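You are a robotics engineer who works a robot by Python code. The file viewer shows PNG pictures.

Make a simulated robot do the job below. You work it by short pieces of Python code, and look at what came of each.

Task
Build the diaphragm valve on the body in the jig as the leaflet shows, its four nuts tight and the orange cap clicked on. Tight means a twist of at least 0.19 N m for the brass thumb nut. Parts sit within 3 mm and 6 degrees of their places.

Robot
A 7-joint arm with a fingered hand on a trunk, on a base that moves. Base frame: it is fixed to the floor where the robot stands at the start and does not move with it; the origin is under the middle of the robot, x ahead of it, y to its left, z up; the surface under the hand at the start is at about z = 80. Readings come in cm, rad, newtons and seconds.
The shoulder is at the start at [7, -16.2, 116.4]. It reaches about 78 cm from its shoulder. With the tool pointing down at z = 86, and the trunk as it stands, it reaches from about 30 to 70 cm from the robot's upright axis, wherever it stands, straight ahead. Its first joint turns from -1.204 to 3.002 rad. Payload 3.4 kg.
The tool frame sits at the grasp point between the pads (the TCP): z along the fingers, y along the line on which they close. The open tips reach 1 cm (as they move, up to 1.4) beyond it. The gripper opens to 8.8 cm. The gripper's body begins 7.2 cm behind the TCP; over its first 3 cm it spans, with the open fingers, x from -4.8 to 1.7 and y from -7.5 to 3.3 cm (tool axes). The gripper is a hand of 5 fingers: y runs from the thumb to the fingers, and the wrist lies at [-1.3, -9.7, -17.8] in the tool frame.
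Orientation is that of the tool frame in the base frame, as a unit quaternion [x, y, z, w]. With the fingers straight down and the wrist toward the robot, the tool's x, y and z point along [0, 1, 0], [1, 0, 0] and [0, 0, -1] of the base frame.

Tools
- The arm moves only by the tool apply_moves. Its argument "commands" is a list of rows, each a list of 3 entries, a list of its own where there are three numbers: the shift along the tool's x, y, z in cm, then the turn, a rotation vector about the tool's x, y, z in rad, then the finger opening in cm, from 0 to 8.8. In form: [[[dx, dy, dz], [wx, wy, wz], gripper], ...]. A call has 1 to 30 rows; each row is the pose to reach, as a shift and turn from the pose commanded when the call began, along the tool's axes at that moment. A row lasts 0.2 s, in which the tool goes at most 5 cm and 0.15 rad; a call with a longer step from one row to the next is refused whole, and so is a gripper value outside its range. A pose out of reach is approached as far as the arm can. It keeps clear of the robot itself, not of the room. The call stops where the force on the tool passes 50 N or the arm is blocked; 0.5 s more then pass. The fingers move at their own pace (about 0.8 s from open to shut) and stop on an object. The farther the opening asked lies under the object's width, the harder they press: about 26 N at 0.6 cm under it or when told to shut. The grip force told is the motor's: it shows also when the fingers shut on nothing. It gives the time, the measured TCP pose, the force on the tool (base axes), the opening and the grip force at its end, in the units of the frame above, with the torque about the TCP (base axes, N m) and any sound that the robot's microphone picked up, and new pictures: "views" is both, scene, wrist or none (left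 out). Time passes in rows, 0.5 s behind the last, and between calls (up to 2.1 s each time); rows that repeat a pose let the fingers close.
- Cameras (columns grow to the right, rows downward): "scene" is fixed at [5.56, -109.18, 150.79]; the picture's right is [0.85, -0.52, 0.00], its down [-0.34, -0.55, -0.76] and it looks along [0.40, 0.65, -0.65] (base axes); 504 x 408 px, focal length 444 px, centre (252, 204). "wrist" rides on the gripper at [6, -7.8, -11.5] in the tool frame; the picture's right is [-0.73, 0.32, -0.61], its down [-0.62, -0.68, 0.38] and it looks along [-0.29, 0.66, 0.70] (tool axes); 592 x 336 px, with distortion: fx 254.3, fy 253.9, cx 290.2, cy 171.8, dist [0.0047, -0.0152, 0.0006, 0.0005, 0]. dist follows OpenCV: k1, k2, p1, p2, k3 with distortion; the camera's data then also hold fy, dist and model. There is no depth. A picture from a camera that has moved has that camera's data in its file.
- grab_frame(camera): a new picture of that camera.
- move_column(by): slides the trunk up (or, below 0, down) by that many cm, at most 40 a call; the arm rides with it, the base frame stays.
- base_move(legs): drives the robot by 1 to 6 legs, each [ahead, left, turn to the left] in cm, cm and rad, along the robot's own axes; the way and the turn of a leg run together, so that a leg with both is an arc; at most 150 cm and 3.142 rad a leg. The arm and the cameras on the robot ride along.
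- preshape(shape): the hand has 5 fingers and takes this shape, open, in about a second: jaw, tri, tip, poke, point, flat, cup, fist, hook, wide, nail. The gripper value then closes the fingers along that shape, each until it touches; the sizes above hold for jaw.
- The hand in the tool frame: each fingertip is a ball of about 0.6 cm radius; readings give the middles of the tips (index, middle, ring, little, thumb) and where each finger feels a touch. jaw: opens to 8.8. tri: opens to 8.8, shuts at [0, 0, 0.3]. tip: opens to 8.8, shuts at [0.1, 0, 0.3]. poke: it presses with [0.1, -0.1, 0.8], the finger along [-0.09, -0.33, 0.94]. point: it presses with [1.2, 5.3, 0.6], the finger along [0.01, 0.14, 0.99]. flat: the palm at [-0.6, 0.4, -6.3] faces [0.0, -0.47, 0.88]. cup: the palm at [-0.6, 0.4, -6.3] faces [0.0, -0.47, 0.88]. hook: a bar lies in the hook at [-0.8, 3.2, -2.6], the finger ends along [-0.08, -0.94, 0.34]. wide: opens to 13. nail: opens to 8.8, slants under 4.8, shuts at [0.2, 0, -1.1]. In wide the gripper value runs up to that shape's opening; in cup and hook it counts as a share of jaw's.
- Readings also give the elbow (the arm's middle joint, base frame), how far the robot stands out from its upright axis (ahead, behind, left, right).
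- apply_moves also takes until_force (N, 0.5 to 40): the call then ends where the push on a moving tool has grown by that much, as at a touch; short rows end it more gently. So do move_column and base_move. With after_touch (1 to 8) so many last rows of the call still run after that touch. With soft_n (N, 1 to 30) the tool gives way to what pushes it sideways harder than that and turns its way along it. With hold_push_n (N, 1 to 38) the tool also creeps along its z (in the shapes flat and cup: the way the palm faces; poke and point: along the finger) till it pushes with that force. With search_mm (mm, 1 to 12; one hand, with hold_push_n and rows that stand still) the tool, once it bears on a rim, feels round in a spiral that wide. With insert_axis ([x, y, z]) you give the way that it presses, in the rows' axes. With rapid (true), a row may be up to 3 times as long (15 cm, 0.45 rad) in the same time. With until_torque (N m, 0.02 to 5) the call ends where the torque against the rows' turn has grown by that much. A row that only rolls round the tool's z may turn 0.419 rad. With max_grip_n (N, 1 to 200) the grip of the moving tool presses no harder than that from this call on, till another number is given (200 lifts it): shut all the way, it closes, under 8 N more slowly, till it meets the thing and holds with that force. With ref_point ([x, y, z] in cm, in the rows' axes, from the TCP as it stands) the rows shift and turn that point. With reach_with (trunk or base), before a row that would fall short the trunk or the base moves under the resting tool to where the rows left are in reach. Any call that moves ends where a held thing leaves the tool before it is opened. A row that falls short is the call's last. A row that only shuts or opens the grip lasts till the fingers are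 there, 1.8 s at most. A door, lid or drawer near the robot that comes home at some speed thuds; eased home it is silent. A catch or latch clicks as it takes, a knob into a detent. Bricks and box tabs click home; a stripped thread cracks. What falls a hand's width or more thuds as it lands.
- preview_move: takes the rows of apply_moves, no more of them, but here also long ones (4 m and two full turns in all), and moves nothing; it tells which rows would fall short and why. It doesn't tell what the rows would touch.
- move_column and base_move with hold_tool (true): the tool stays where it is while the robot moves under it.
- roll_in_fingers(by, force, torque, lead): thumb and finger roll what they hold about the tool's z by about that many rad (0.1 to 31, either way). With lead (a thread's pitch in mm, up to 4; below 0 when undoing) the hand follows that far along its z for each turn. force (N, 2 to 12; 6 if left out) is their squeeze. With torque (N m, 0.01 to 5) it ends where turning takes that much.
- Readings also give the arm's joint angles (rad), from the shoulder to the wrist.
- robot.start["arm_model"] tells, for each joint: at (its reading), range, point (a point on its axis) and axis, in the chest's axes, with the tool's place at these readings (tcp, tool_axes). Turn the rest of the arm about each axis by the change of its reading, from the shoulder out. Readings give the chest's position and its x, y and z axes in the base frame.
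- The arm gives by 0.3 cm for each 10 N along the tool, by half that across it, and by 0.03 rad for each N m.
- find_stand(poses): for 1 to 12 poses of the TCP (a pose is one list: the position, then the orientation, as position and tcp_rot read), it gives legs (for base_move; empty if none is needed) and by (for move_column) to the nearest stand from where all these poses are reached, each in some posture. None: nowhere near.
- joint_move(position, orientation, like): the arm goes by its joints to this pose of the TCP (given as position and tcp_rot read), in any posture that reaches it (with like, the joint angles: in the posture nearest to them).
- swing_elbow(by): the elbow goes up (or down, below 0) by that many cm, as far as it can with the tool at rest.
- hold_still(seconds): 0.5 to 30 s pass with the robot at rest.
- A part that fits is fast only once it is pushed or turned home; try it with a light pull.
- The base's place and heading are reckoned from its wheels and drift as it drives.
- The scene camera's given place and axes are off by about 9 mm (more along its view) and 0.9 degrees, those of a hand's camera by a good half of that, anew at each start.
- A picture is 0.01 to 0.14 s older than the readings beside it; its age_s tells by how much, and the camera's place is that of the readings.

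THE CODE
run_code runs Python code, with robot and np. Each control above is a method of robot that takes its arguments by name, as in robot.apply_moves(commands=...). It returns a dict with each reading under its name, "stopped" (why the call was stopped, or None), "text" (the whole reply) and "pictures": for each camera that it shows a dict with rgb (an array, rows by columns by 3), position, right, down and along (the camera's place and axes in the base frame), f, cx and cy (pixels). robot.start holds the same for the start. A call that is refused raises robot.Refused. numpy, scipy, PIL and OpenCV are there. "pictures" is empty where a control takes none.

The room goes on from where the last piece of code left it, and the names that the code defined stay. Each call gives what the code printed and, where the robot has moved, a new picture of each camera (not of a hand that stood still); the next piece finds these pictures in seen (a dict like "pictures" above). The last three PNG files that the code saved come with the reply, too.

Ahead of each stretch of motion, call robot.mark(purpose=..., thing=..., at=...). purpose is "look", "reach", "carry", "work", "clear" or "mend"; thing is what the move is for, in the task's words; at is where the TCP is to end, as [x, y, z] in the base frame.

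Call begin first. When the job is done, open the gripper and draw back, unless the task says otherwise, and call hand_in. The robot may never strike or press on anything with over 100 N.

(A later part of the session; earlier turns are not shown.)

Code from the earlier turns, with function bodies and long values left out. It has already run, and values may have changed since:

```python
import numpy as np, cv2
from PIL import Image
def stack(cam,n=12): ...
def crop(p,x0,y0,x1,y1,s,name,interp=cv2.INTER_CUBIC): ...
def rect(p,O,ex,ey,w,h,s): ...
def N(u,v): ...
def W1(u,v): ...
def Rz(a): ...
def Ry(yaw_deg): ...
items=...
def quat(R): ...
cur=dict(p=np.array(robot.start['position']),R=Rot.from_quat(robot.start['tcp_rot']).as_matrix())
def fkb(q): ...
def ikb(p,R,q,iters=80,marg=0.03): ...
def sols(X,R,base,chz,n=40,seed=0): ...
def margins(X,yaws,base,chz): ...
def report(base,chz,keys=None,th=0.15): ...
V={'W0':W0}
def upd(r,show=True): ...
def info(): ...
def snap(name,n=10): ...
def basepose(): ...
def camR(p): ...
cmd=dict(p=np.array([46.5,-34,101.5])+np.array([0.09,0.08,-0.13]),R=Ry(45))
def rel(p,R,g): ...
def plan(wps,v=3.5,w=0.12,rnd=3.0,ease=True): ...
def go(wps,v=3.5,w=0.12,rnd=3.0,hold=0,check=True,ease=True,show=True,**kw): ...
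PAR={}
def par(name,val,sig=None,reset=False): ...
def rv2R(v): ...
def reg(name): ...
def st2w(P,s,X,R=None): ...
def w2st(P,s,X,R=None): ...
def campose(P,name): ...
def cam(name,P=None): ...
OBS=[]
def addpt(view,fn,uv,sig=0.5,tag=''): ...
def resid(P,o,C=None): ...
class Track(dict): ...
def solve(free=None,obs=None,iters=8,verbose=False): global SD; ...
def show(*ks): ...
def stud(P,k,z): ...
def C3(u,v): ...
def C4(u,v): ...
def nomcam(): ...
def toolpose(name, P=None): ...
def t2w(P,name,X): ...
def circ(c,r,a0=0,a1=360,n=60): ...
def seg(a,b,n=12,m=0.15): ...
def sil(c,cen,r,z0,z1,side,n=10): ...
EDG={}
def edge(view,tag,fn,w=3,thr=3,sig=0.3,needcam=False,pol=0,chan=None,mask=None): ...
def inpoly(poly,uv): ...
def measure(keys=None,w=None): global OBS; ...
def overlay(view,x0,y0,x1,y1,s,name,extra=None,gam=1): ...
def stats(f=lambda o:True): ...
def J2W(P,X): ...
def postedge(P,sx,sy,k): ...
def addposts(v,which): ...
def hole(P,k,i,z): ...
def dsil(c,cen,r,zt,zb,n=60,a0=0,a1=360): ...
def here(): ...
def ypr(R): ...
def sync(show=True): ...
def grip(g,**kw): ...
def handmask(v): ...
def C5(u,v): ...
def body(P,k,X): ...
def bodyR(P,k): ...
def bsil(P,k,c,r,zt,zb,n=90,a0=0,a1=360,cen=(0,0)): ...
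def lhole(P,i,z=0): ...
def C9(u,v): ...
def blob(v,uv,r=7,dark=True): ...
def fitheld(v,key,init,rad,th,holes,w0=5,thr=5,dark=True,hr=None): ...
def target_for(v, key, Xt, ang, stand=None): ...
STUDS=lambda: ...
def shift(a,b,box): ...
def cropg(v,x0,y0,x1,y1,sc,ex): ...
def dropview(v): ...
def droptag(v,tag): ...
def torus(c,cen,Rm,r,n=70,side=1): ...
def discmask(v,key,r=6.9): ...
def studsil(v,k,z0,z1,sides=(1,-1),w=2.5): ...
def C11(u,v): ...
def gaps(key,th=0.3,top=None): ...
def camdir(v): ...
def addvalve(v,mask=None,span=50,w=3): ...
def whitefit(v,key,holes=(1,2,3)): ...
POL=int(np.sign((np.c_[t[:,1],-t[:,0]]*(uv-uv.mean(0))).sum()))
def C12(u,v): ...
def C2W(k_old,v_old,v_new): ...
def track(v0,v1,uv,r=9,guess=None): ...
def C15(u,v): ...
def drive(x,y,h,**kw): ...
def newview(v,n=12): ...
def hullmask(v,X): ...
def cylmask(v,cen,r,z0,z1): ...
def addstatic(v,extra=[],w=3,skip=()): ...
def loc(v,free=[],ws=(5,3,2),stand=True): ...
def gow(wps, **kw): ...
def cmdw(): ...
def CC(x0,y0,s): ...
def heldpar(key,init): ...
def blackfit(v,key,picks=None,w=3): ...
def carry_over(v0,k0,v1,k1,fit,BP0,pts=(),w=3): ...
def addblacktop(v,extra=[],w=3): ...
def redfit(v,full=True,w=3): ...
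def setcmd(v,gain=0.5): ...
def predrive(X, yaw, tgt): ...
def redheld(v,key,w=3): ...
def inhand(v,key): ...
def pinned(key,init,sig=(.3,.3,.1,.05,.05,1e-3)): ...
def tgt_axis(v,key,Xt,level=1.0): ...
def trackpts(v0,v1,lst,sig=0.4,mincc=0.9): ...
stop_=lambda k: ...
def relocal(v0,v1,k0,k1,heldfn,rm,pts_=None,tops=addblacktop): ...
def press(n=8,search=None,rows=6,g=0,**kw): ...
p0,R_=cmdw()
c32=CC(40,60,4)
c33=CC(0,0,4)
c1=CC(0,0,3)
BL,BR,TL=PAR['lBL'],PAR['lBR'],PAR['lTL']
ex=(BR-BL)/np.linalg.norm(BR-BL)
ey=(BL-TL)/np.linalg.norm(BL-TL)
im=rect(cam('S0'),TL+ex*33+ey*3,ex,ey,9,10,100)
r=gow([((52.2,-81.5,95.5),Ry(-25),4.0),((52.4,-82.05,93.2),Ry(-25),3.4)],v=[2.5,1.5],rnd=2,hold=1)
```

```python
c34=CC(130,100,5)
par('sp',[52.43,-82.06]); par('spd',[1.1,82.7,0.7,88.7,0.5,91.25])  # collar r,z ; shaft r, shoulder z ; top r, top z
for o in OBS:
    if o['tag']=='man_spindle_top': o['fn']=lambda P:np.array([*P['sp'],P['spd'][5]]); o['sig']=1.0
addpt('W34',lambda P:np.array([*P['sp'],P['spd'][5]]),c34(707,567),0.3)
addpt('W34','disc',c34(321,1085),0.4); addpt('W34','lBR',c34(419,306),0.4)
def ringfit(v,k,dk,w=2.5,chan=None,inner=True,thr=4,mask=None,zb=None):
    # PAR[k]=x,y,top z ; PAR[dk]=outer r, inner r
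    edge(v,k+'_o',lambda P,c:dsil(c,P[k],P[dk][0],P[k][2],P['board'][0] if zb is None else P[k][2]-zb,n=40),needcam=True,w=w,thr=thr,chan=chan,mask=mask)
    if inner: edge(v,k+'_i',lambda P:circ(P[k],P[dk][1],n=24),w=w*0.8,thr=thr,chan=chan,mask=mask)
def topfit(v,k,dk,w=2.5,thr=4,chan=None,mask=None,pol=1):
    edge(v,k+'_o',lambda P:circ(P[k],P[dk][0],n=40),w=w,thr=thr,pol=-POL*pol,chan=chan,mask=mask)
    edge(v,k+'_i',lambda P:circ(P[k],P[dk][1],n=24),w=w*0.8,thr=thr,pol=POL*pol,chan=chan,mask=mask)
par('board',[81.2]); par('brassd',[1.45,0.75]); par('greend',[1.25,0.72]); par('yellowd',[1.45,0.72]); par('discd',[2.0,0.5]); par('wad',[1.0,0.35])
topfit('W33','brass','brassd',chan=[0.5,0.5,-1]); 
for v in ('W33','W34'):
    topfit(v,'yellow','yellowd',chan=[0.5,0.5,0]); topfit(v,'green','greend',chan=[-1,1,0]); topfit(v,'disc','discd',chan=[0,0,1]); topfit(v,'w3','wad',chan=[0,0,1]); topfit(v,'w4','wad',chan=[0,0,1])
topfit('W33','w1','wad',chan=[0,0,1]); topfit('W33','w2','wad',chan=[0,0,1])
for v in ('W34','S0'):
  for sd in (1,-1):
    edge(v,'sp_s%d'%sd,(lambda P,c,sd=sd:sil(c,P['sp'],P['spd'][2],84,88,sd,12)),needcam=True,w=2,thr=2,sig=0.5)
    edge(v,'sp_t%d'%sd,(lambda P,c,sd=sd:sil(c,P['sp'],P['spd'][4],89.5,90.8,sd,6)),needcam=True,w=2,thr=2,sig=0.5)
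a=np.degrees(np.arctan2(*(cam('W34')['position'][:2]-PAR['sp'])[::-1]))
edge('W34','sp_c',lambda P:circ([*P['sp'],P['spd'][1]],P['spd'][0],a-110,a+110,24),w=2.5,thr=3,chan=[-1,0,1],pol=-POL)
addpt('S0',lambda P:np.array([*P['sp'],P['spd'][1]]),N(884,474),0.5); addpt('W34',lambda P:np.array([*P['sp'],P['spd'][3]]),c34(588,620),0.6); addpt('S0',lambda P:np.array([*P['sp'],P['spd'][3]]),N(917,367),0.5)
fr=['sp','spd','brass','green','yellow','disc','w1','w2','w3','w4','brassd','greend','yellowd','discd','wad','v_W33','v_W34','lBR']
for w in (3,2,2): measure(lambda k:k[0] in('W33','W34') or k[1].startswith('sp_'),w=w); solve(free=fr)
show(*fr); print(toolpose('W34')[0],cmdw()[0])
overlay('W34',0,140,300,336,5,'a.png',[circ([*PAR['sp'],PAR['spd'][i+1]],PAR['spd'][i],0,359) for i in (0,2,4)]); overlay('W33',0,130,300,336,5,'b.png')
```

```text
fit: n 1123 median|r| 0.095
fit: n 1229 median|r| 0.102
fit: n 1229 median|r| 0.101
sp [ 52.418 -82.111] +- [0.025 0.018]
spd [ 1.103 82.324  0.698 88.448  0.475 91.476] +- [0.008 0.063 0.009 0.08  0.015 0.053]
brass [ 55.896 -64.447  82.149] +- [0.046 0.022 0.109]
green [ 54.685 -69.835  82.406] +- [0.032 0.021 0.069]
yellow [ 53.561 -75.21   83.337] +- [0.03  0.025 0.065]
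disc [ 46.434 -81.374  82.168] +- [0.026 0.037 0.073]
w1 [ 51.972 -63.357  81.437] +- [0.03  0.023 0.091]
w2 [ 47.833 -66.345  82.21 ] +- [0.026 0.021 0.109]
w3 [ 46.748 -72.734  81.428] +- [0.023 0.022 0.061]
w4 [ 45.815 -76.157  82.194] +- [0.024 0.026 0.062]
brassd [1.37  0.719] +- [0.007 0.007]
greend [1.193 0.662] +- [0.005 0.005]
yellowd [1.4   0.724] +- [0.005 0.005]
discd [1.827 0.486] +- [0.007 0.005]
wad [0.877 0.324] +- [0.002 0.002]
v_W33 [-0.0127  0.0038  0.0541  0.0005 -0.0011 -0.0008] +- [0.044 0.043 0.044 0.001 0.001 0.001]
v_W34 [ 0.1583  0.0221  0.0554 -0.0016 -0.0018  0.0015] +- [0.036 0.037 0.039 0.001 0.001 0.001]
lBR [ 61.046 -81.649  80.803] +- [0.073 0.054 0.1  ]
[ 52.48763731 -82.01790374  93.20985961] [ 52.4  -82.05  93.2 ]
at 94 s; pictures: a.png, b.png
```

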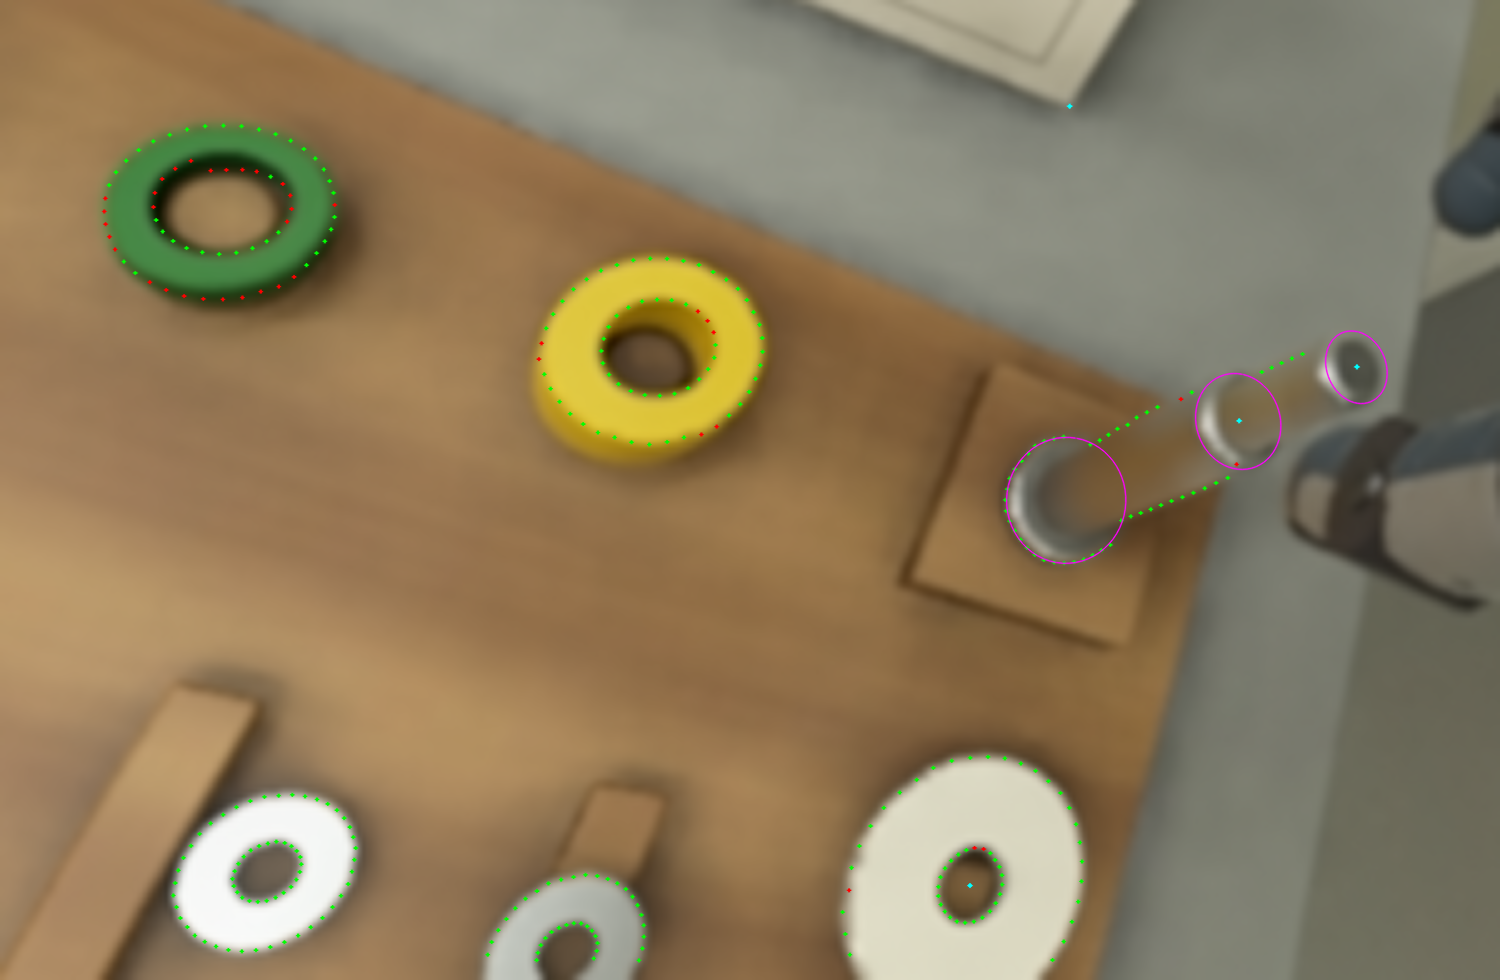

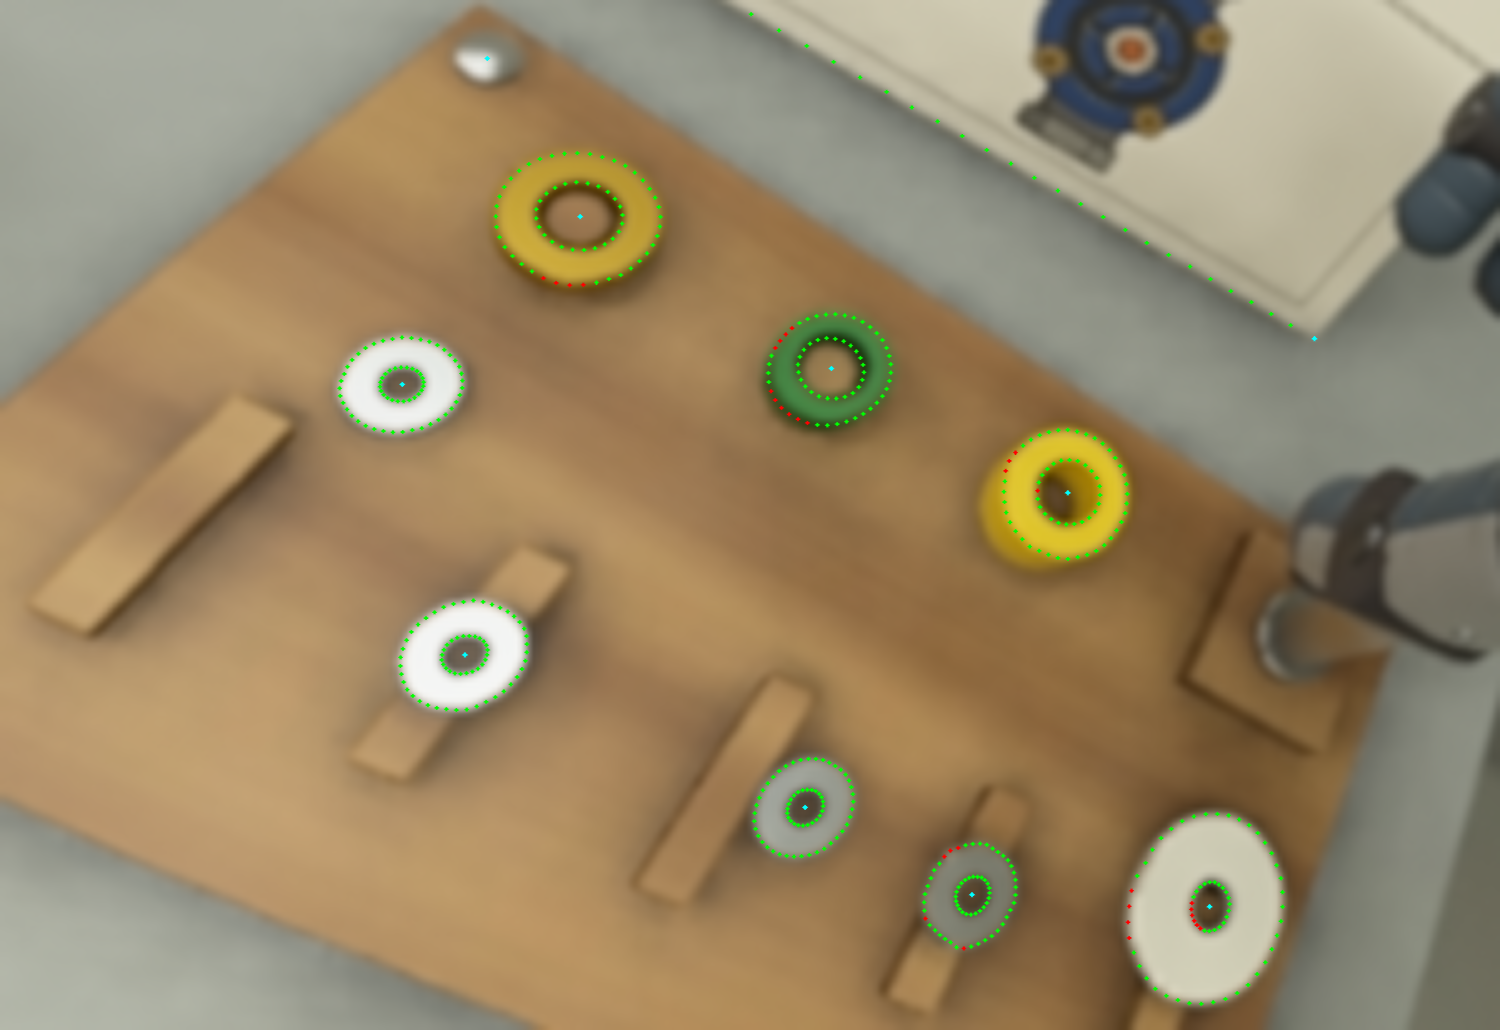

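```python
setcmd('W34'); X=np.array([*PAR['sp'],90.2])
r=gow([(X+[0,0,1.5],Ry(-25),2.8),(X,Ry(-25),2.4)],v=[0.9,0.7],rnd=1.5)
newview('W35',8); SPX=lambda:[circ([*PAR['sp'],PAR['spd'][i+1]],PAR['spd'][i],0,359) for i in (0,2,4)]
overlay('W35',170,140,350,300,7,'a.png',SPX()); info()
```

```text
t 96.5 p [52.47, -82.46, 90.22] ypr [-25.16   0.     0.  ] F [-0.5, 0.4, 0.0] M [-0.03, -0.01, -0.01] g 2.21 0.1 stop None
    joints allow a turn about the tool's z of : [1.745, -0.524]
    shape tip
    fingertips [[0.1, 1.58, 0.45], [-0.7, -0.25, -3.92], [-2.08, -0.58, -4.65], [-2.95, -0.69, -5.11], [-0.01, -1.87, 0.28]]
    joint angles [1.101, 1.381, -1.297, 1.063, 1.531, -0.719, 0.086]
    elbow [20.44, -66.76, 113.15]
    robot x, y, heading [8.06, -20.1, -0.055]
    chest position [7.87, -20.54, 116.54]
at 96 s; pictures: scene, wrist, a.png
```

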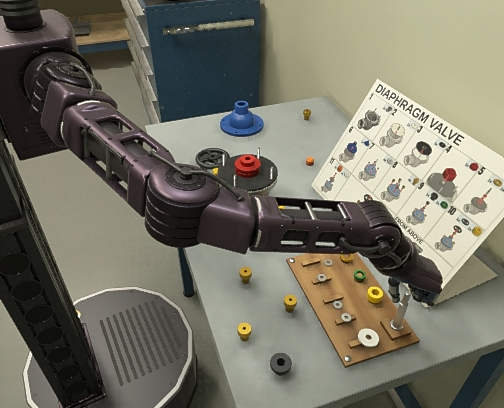

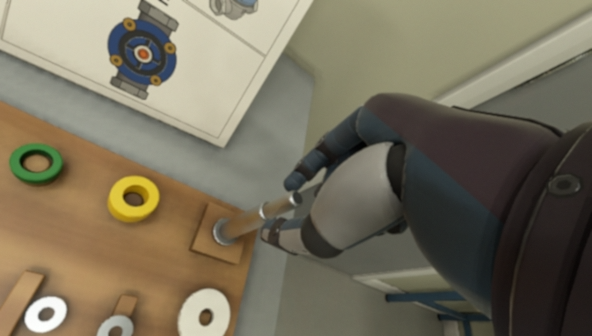

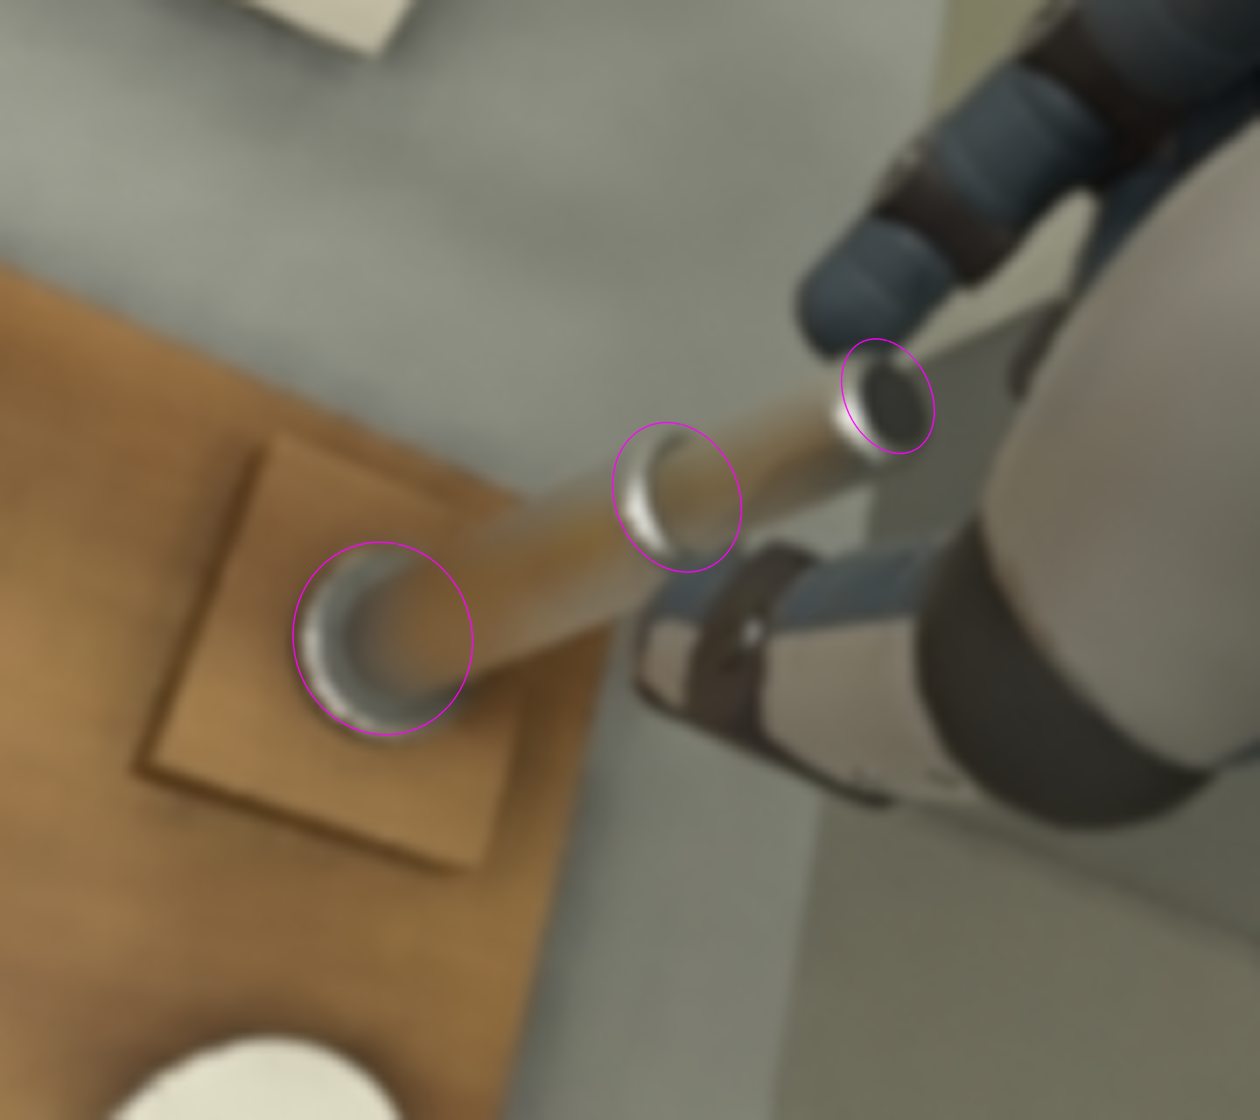

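```python
c35=CC(170,140,7); v='W35'
addpt(v,lambda P:np.array([*P['sp'],P['spd'][5]]),c35(892,398),0.3)
topfit(v,'yellow','yellowd',chan=[0.5,0.5,0]); topfit(v,'green','greend',chan=[-1,1,0]); topfit(v,'disc','discd',chan=[0,0,1]); topfit(v,'w3','wad',chan=[0,0,1])
edge(v,'sp_c',EDG[('W34','sp_c')]['fn'],w=2.5,thr=3,chan=[-1,0,1],pol=-POL)
loc(v,ws=(3,2),stand=False); o,R=toolpose(v); d=R.T@(np.array([*PAR['sp'],o[2]])-o); print('spindle in tool',d.round(2),o)
if abs(d[0]-0.03)<0.12 and abs(d[1])<0.3:
    r=grip(0,max_grip_n=10); info()
    newview('W36',8); overlay('W36',170,140,350,300,7,'a.png',SPX())
```

```text
fit: n 263 median|r| 0.207
fit: n 264 median|r| 0.201
v_W35 [0.0628 0.0553 0.0148 0.0006 0.0001 0.0004] +- [0.026 0.023 0.008 0.001 0.001 0.   ]
spindle in tool [ 0.13 -0.07 -0.  ] [ 52.43103444 -82.25833952  90.25005353]
t 98.0 p [52.51, -82.45, 90.19] ypr [-25.16   0.     0.  ] F [-0.3, 0.1, -0.3] M [0.02, -0.06, 0.02] g 0.14 10.0 stop None
    mean force : [-0.08, 0.02, 0.1]
    touch : [[-0.09, 0.27, 0.4], None, None, None, [-0.19, -0.56, 0.16]]
    joints allow a turn about the tool's z of : [1.745, -0.524]
    shape tip
    fingertips [[0.01, 0.67, 0.47], [-0.72, -0.34, -4.55], [-2.17, -0.56, -5.12], [-3.04, -0.68, -5.62], [-0.34, -0.98, 0.21]]
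    joint angles [1.101, 1.381, -1.297, 1.065, 1.531, -0.717, 0.086]
    elbow [20.44, -66.76, 113.15]
    robot x, y, heading [8.06, -20.1, -0.055]
    chest position [7.89, -20.54, 116.54]
at 98 s; pictures: scene, wrist, a.png
```

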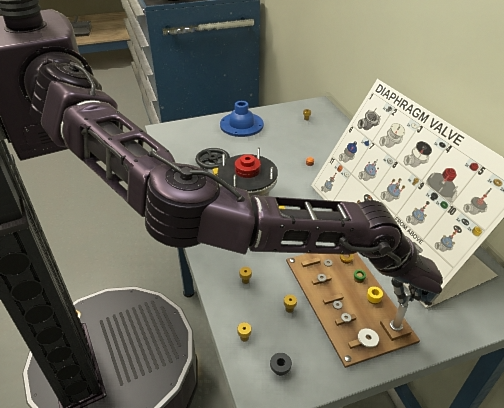

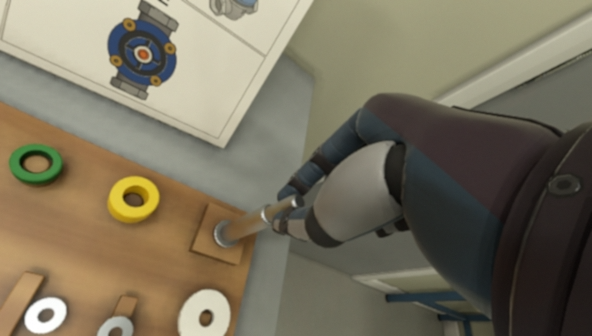

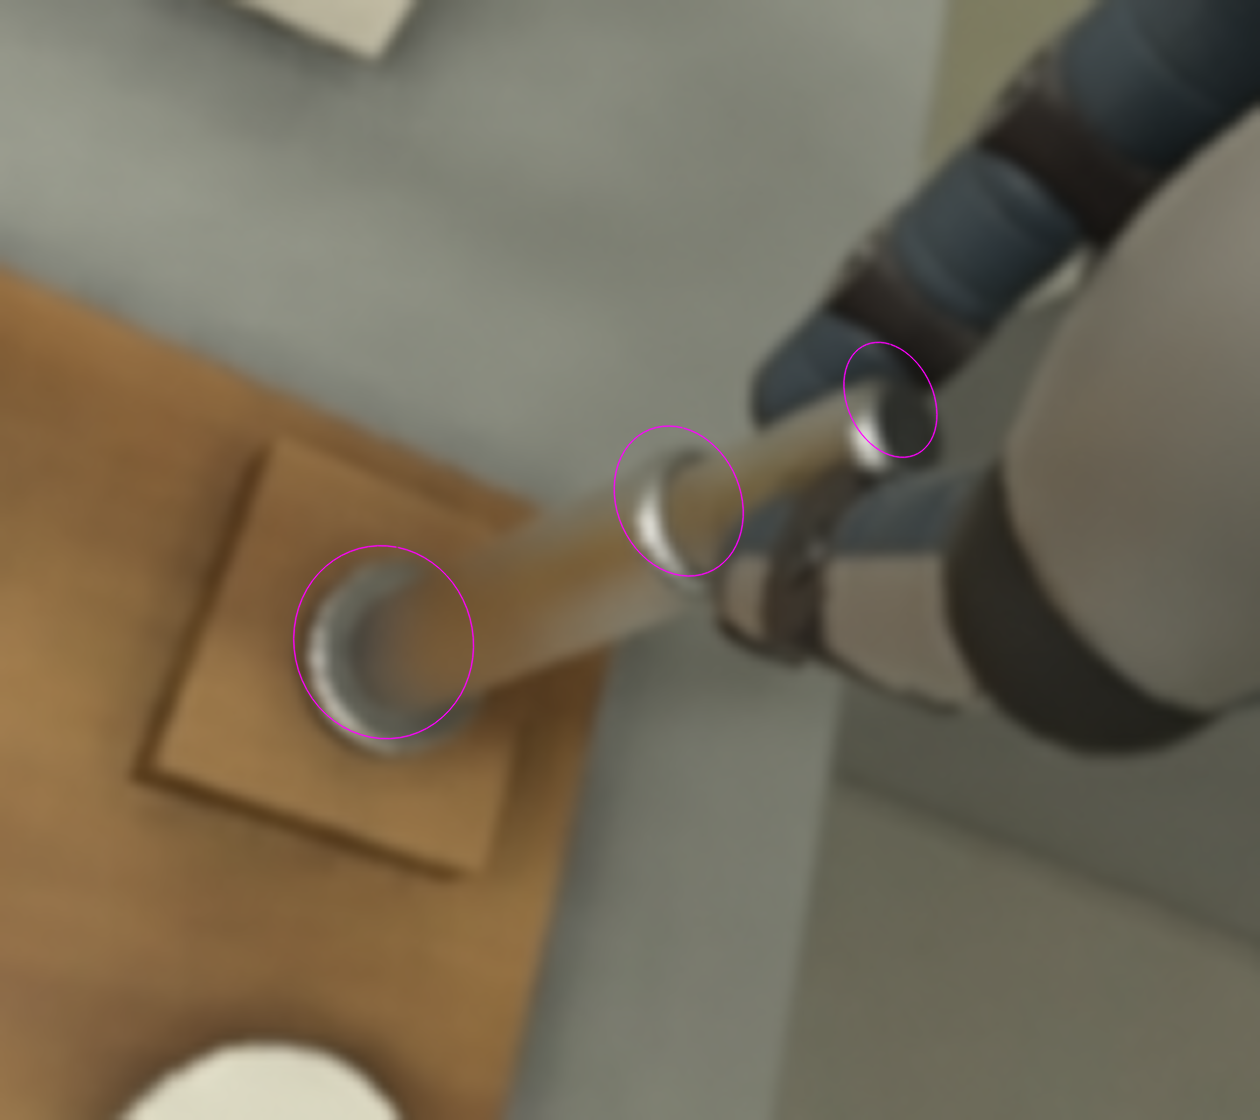

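```python
robot.mark(purpose='carry',thing='spindle',at=[46.5,-39.6,103.7])
p0,R_=cmdw()
r=gow([(p0+[0,0,0.9],R_,0)],v=0.25,rnd=1,hold=2); info()
newview('W37',8); crop(V['W37'],170,140,350,300,7,'a.png')
```

```text
t 99.8 p [52.37, -82.44, 91.05] ypr [-25.16   0.     0.  ] F [0.2, 0.1, -1.5] M [-0.06, 0.02, -0.03] g 0.13 9.5 stop None
    mean force : [0.05, -0.03, -1.4]
    touch : [[0.36, 0.27, 0.35], None, None, None, [0.19, -0.6, 0.21]]
    joints allow a turn about the tool's z of : [1.745, -0.524]
    shape tip
    fingertips [[0.29, 0.72, 0.4], [-0.74, -0.22, -4.93], [-2.06, -0.41, -5.49], [-3.1, -0.55, -5.93], [0.13, -0.99, 0.26]]
    joint angles [1.117, 1.391, -1.286, 1.08, 1.517, -0.745, 0.093]
    elbow [20.33, -67.03, 113.88]
    robot x, y, heading [8.06, -20.1, -0.055]
    chest position [7.89, -20.55, 116.54]
at 100 s; pictures: scene, wrist, a.png
```

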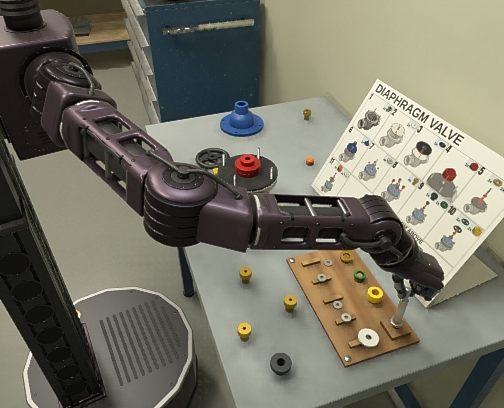

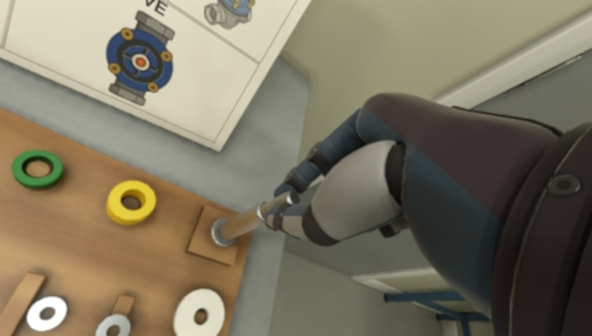

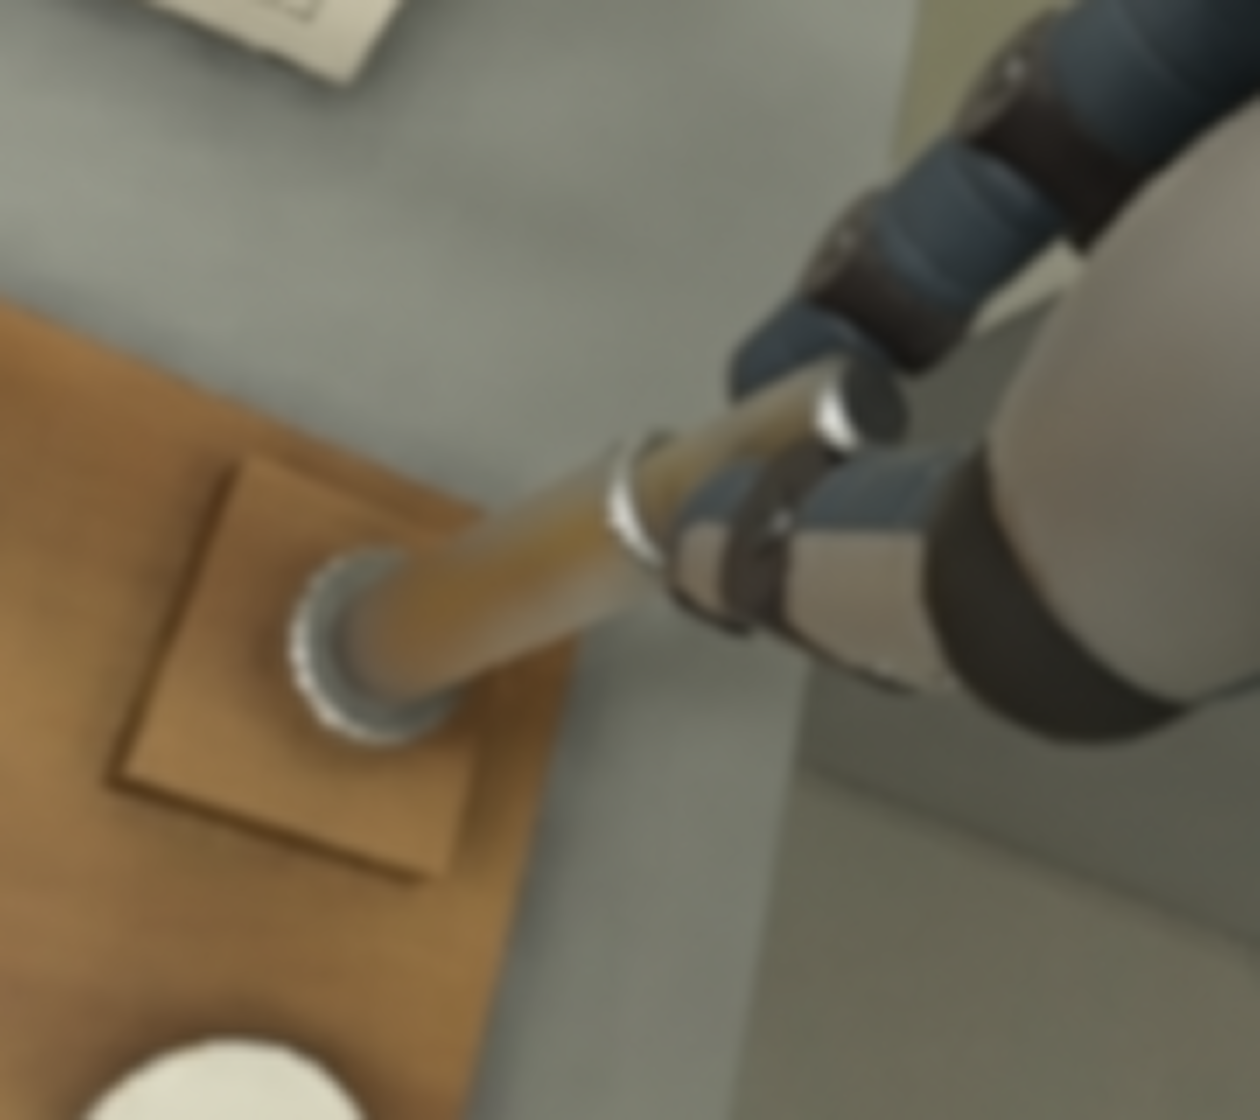

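```python
p0,R_=cmdw()
r=gow([(p0+[0,0,1.2],R_,0),(p0+[0,0.3,4.0],R_,0)],v=[0.5,1.0],rnd=1.5); info()
newview('W38',8); crop(V['W38'],170,140,350,300,7,'a.png'); s=stack('scene',10); crop(s,370,250,440,350,10,'b.png')
```

```text
t 101.6 p [52.57, -81.99, 95.13] ypr [-25.16   0.     0.  ] F [-0.5, 0.4, -1.6] M [-0.04, 0.02, 0.02] g 0.14 10.4 stop None
    touch : [[0.32, 0.26, 0.39], None, None, None, [0.27, -0.6, 0.34]]
    joints allow a turn about the tool's z of : [1.047, -0.698]
    shape tip
    fingertips [[0.29, 0.72, 0.4], [-0.74, -0.22, -4.93], [-2.06, -0.41, -5.49], [-3.09, -0.51, -5.96], [0.29, -1.01, 0.25]]
    joint angles [1.19, 1.421, -1.239, 1.134, 1.461, -0.864, 0.122]
    elbow [19.86, -67.14, 114.53]
    robot x, y, heading [8.06, -20.1, -0.055]
    chest position [7.88, -20.55, 116.54]
at 102 s; pictures: scene, wrist, a.png, b.png
```

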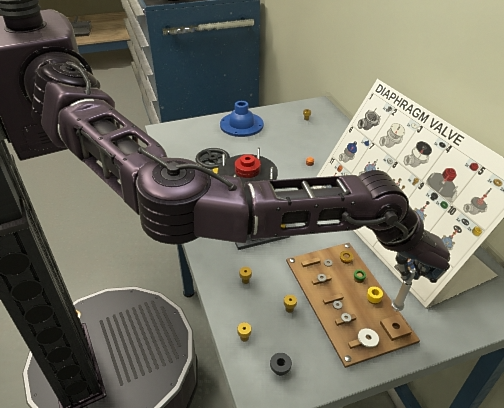

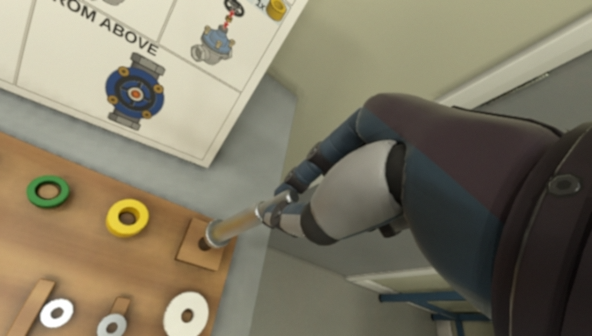

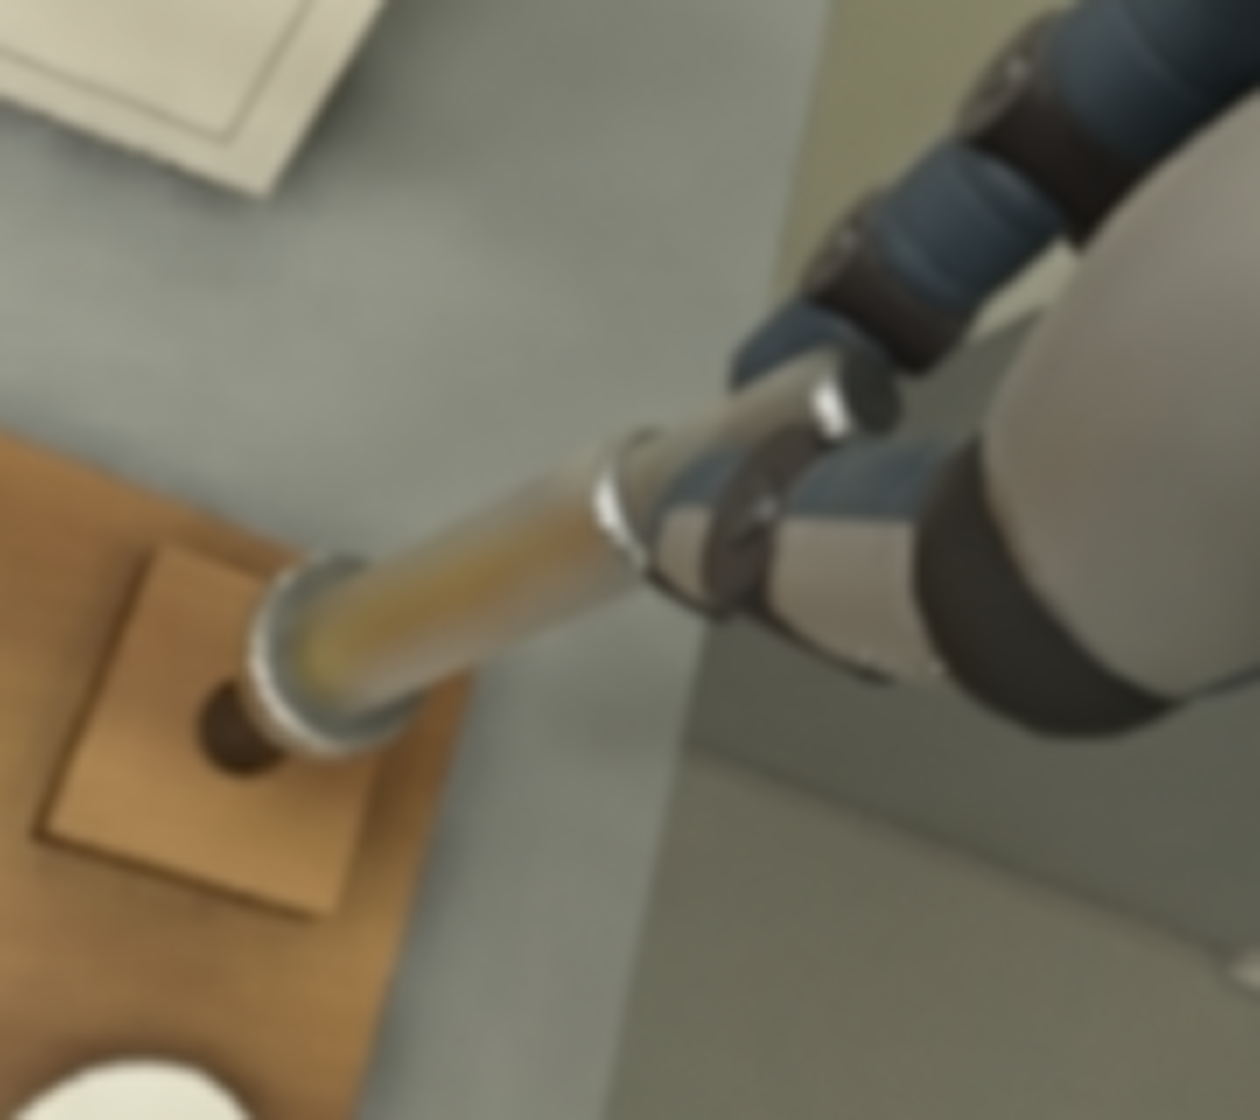

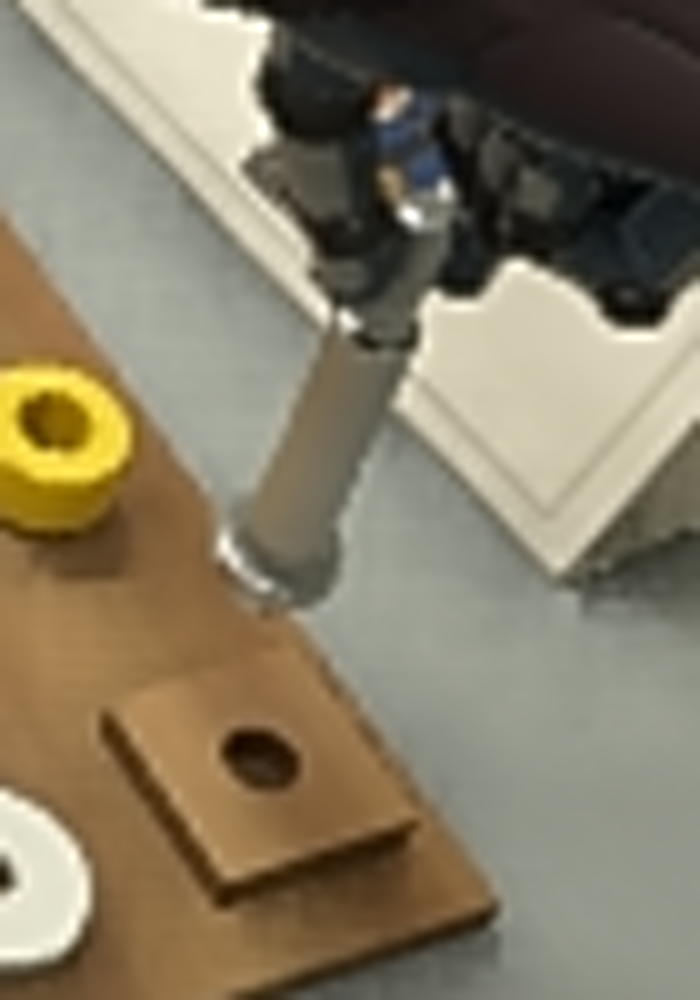

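```python
items.update(mid107=(50,-62,107),sp104=(52,-80,104))
for chz in (120,123,126): report((8,-20.3,-0.055),chz,['sp104','mid107','valve106','valveHi','valve98','brass','bonnet'])
```

```text
(8, -20.3, -0.055) 120
    sp104 (np.int64(-50), np.int64(10), 7) 0.25
    mid107 None 0.14
    valve106 (np.int64(40), np.int64(100), 7) 0.35
    valveHi (np.int64(20), np.int64(80), 7) 0.26
    valve98 (np.int64(40), np.int64(120), 9) 0.39
    brass (np.int64(-90), np.int64(50), 15) 0.61
    bonnet (np.int64(10), np.int64(70), 7) 0.27
(8, -20.3, -0.055) 123
    sp104 (np.int64(-60), np.int64(20), 9) 0.28
    mid107 (np.int64(50), np.int64(50), 1) 0.16
    valve106 (np.int64(40), np.int64(110), 8) 0.35
    valveHi (np.int64(30), np.int64(90), 7) 0.3
    valve98 (np.int64(40), np.int64(130), 10) 0.41
    brass (np.int64(-90), np.int64(50), 15) 0.67
    bonnet (np.int64(20), np.int64(60), 5) 0.23
(8, -20.3, -0.055) 126
    sp104 (np.int64(-70), np.int64(20), 10) 0.29
    mid107 (np.int64(40), np.int64(60), 3) 0.19
    valve106 (np.int64(40), np.int64(120), 9) 0.38
    valveHi (np.int64(40), np.int64(100), 7) 0.32
    valve98 (np.int64(30), np.int64(130), 11) 0.46
    brass (np.int64(-90), np.int64(40), 14) 0.74
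    bonnet (np.int64(30), np.int64(50), 3) 0.18
at 102 s; pictures: none, as the robot has not moved
```

```python
def column(by):
    r=upd(robot.move_column(by=float(by))); cmd['p']=cmd['p']+[0,0,by]; p,R=here(); print('   column: actual-cmd',(p-cmd['p']).round(2),r['chest position']); return r
r=column(6)
r=gow([((54,-68,103),Ry(0),0),((51.5,-52,107),Ry(30),0),((46.4,-39.7,107.5),Ry(55),0)],v=[2.8,3,2.5],w=0.09,rnd=4,hold=2); info()
newview('W39',14); crop(V['W39'],100,120,350,336,6,'a.png'); s=stack('scene',12); SS=s; crop(s,215,90,295,190,10,'b.png')
```

```text
t 102.9 p [52.45, -82.09, 100.88] ypr [-25.16   0.     0.  ] F [0.5, 0.4, -1.5] M [0.03, 0.0, 0.0] g 0.14 9.7 stop None
    touch : [[0.3, 0.42, 0.44], None, None, None, [0.1, -0.56, 0.29]]
   column: actual-cmd [-0.03 -0.21 -0.03] [7.97, -20.55, 122.69]
t 107.3 p [46.36, -39.99, 107.33] ypr [54.94  0.11 -0.03] F [-0.4, 0.5, -1.1] M [0.01, -0.01, 0.0] g 0.19 10.2 stop None
    mean force : [0.2, 0.27, -1.46]
    touch : [[0.23, 0.28, 0.38], None, None, None, [0.31, -0.66, 0.33]]
    joints allow a turn about the tool's z of : [0.873, -1.745]
    shape tip
    fingertips [[0.23, 0.6, 0.4], [-0.74, -0.22, -4.93], [-2.06, -0.41, -5.49], [-3.09, -0.51, -5.96], [0.31, -1.09, 0.28]]
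    joint angles [1.213, 1.292, -1.072, 2.248, 1.642, -1.112, -0.086]
    elbow [23.24, -66.46, 120.78]
    robot x, y, heading [8.06, -20.1, -0.056]
    chest position [7.93, -20.38, 123.07]
at 107 s; pictures: scene, wrist, a.png, b.png
```

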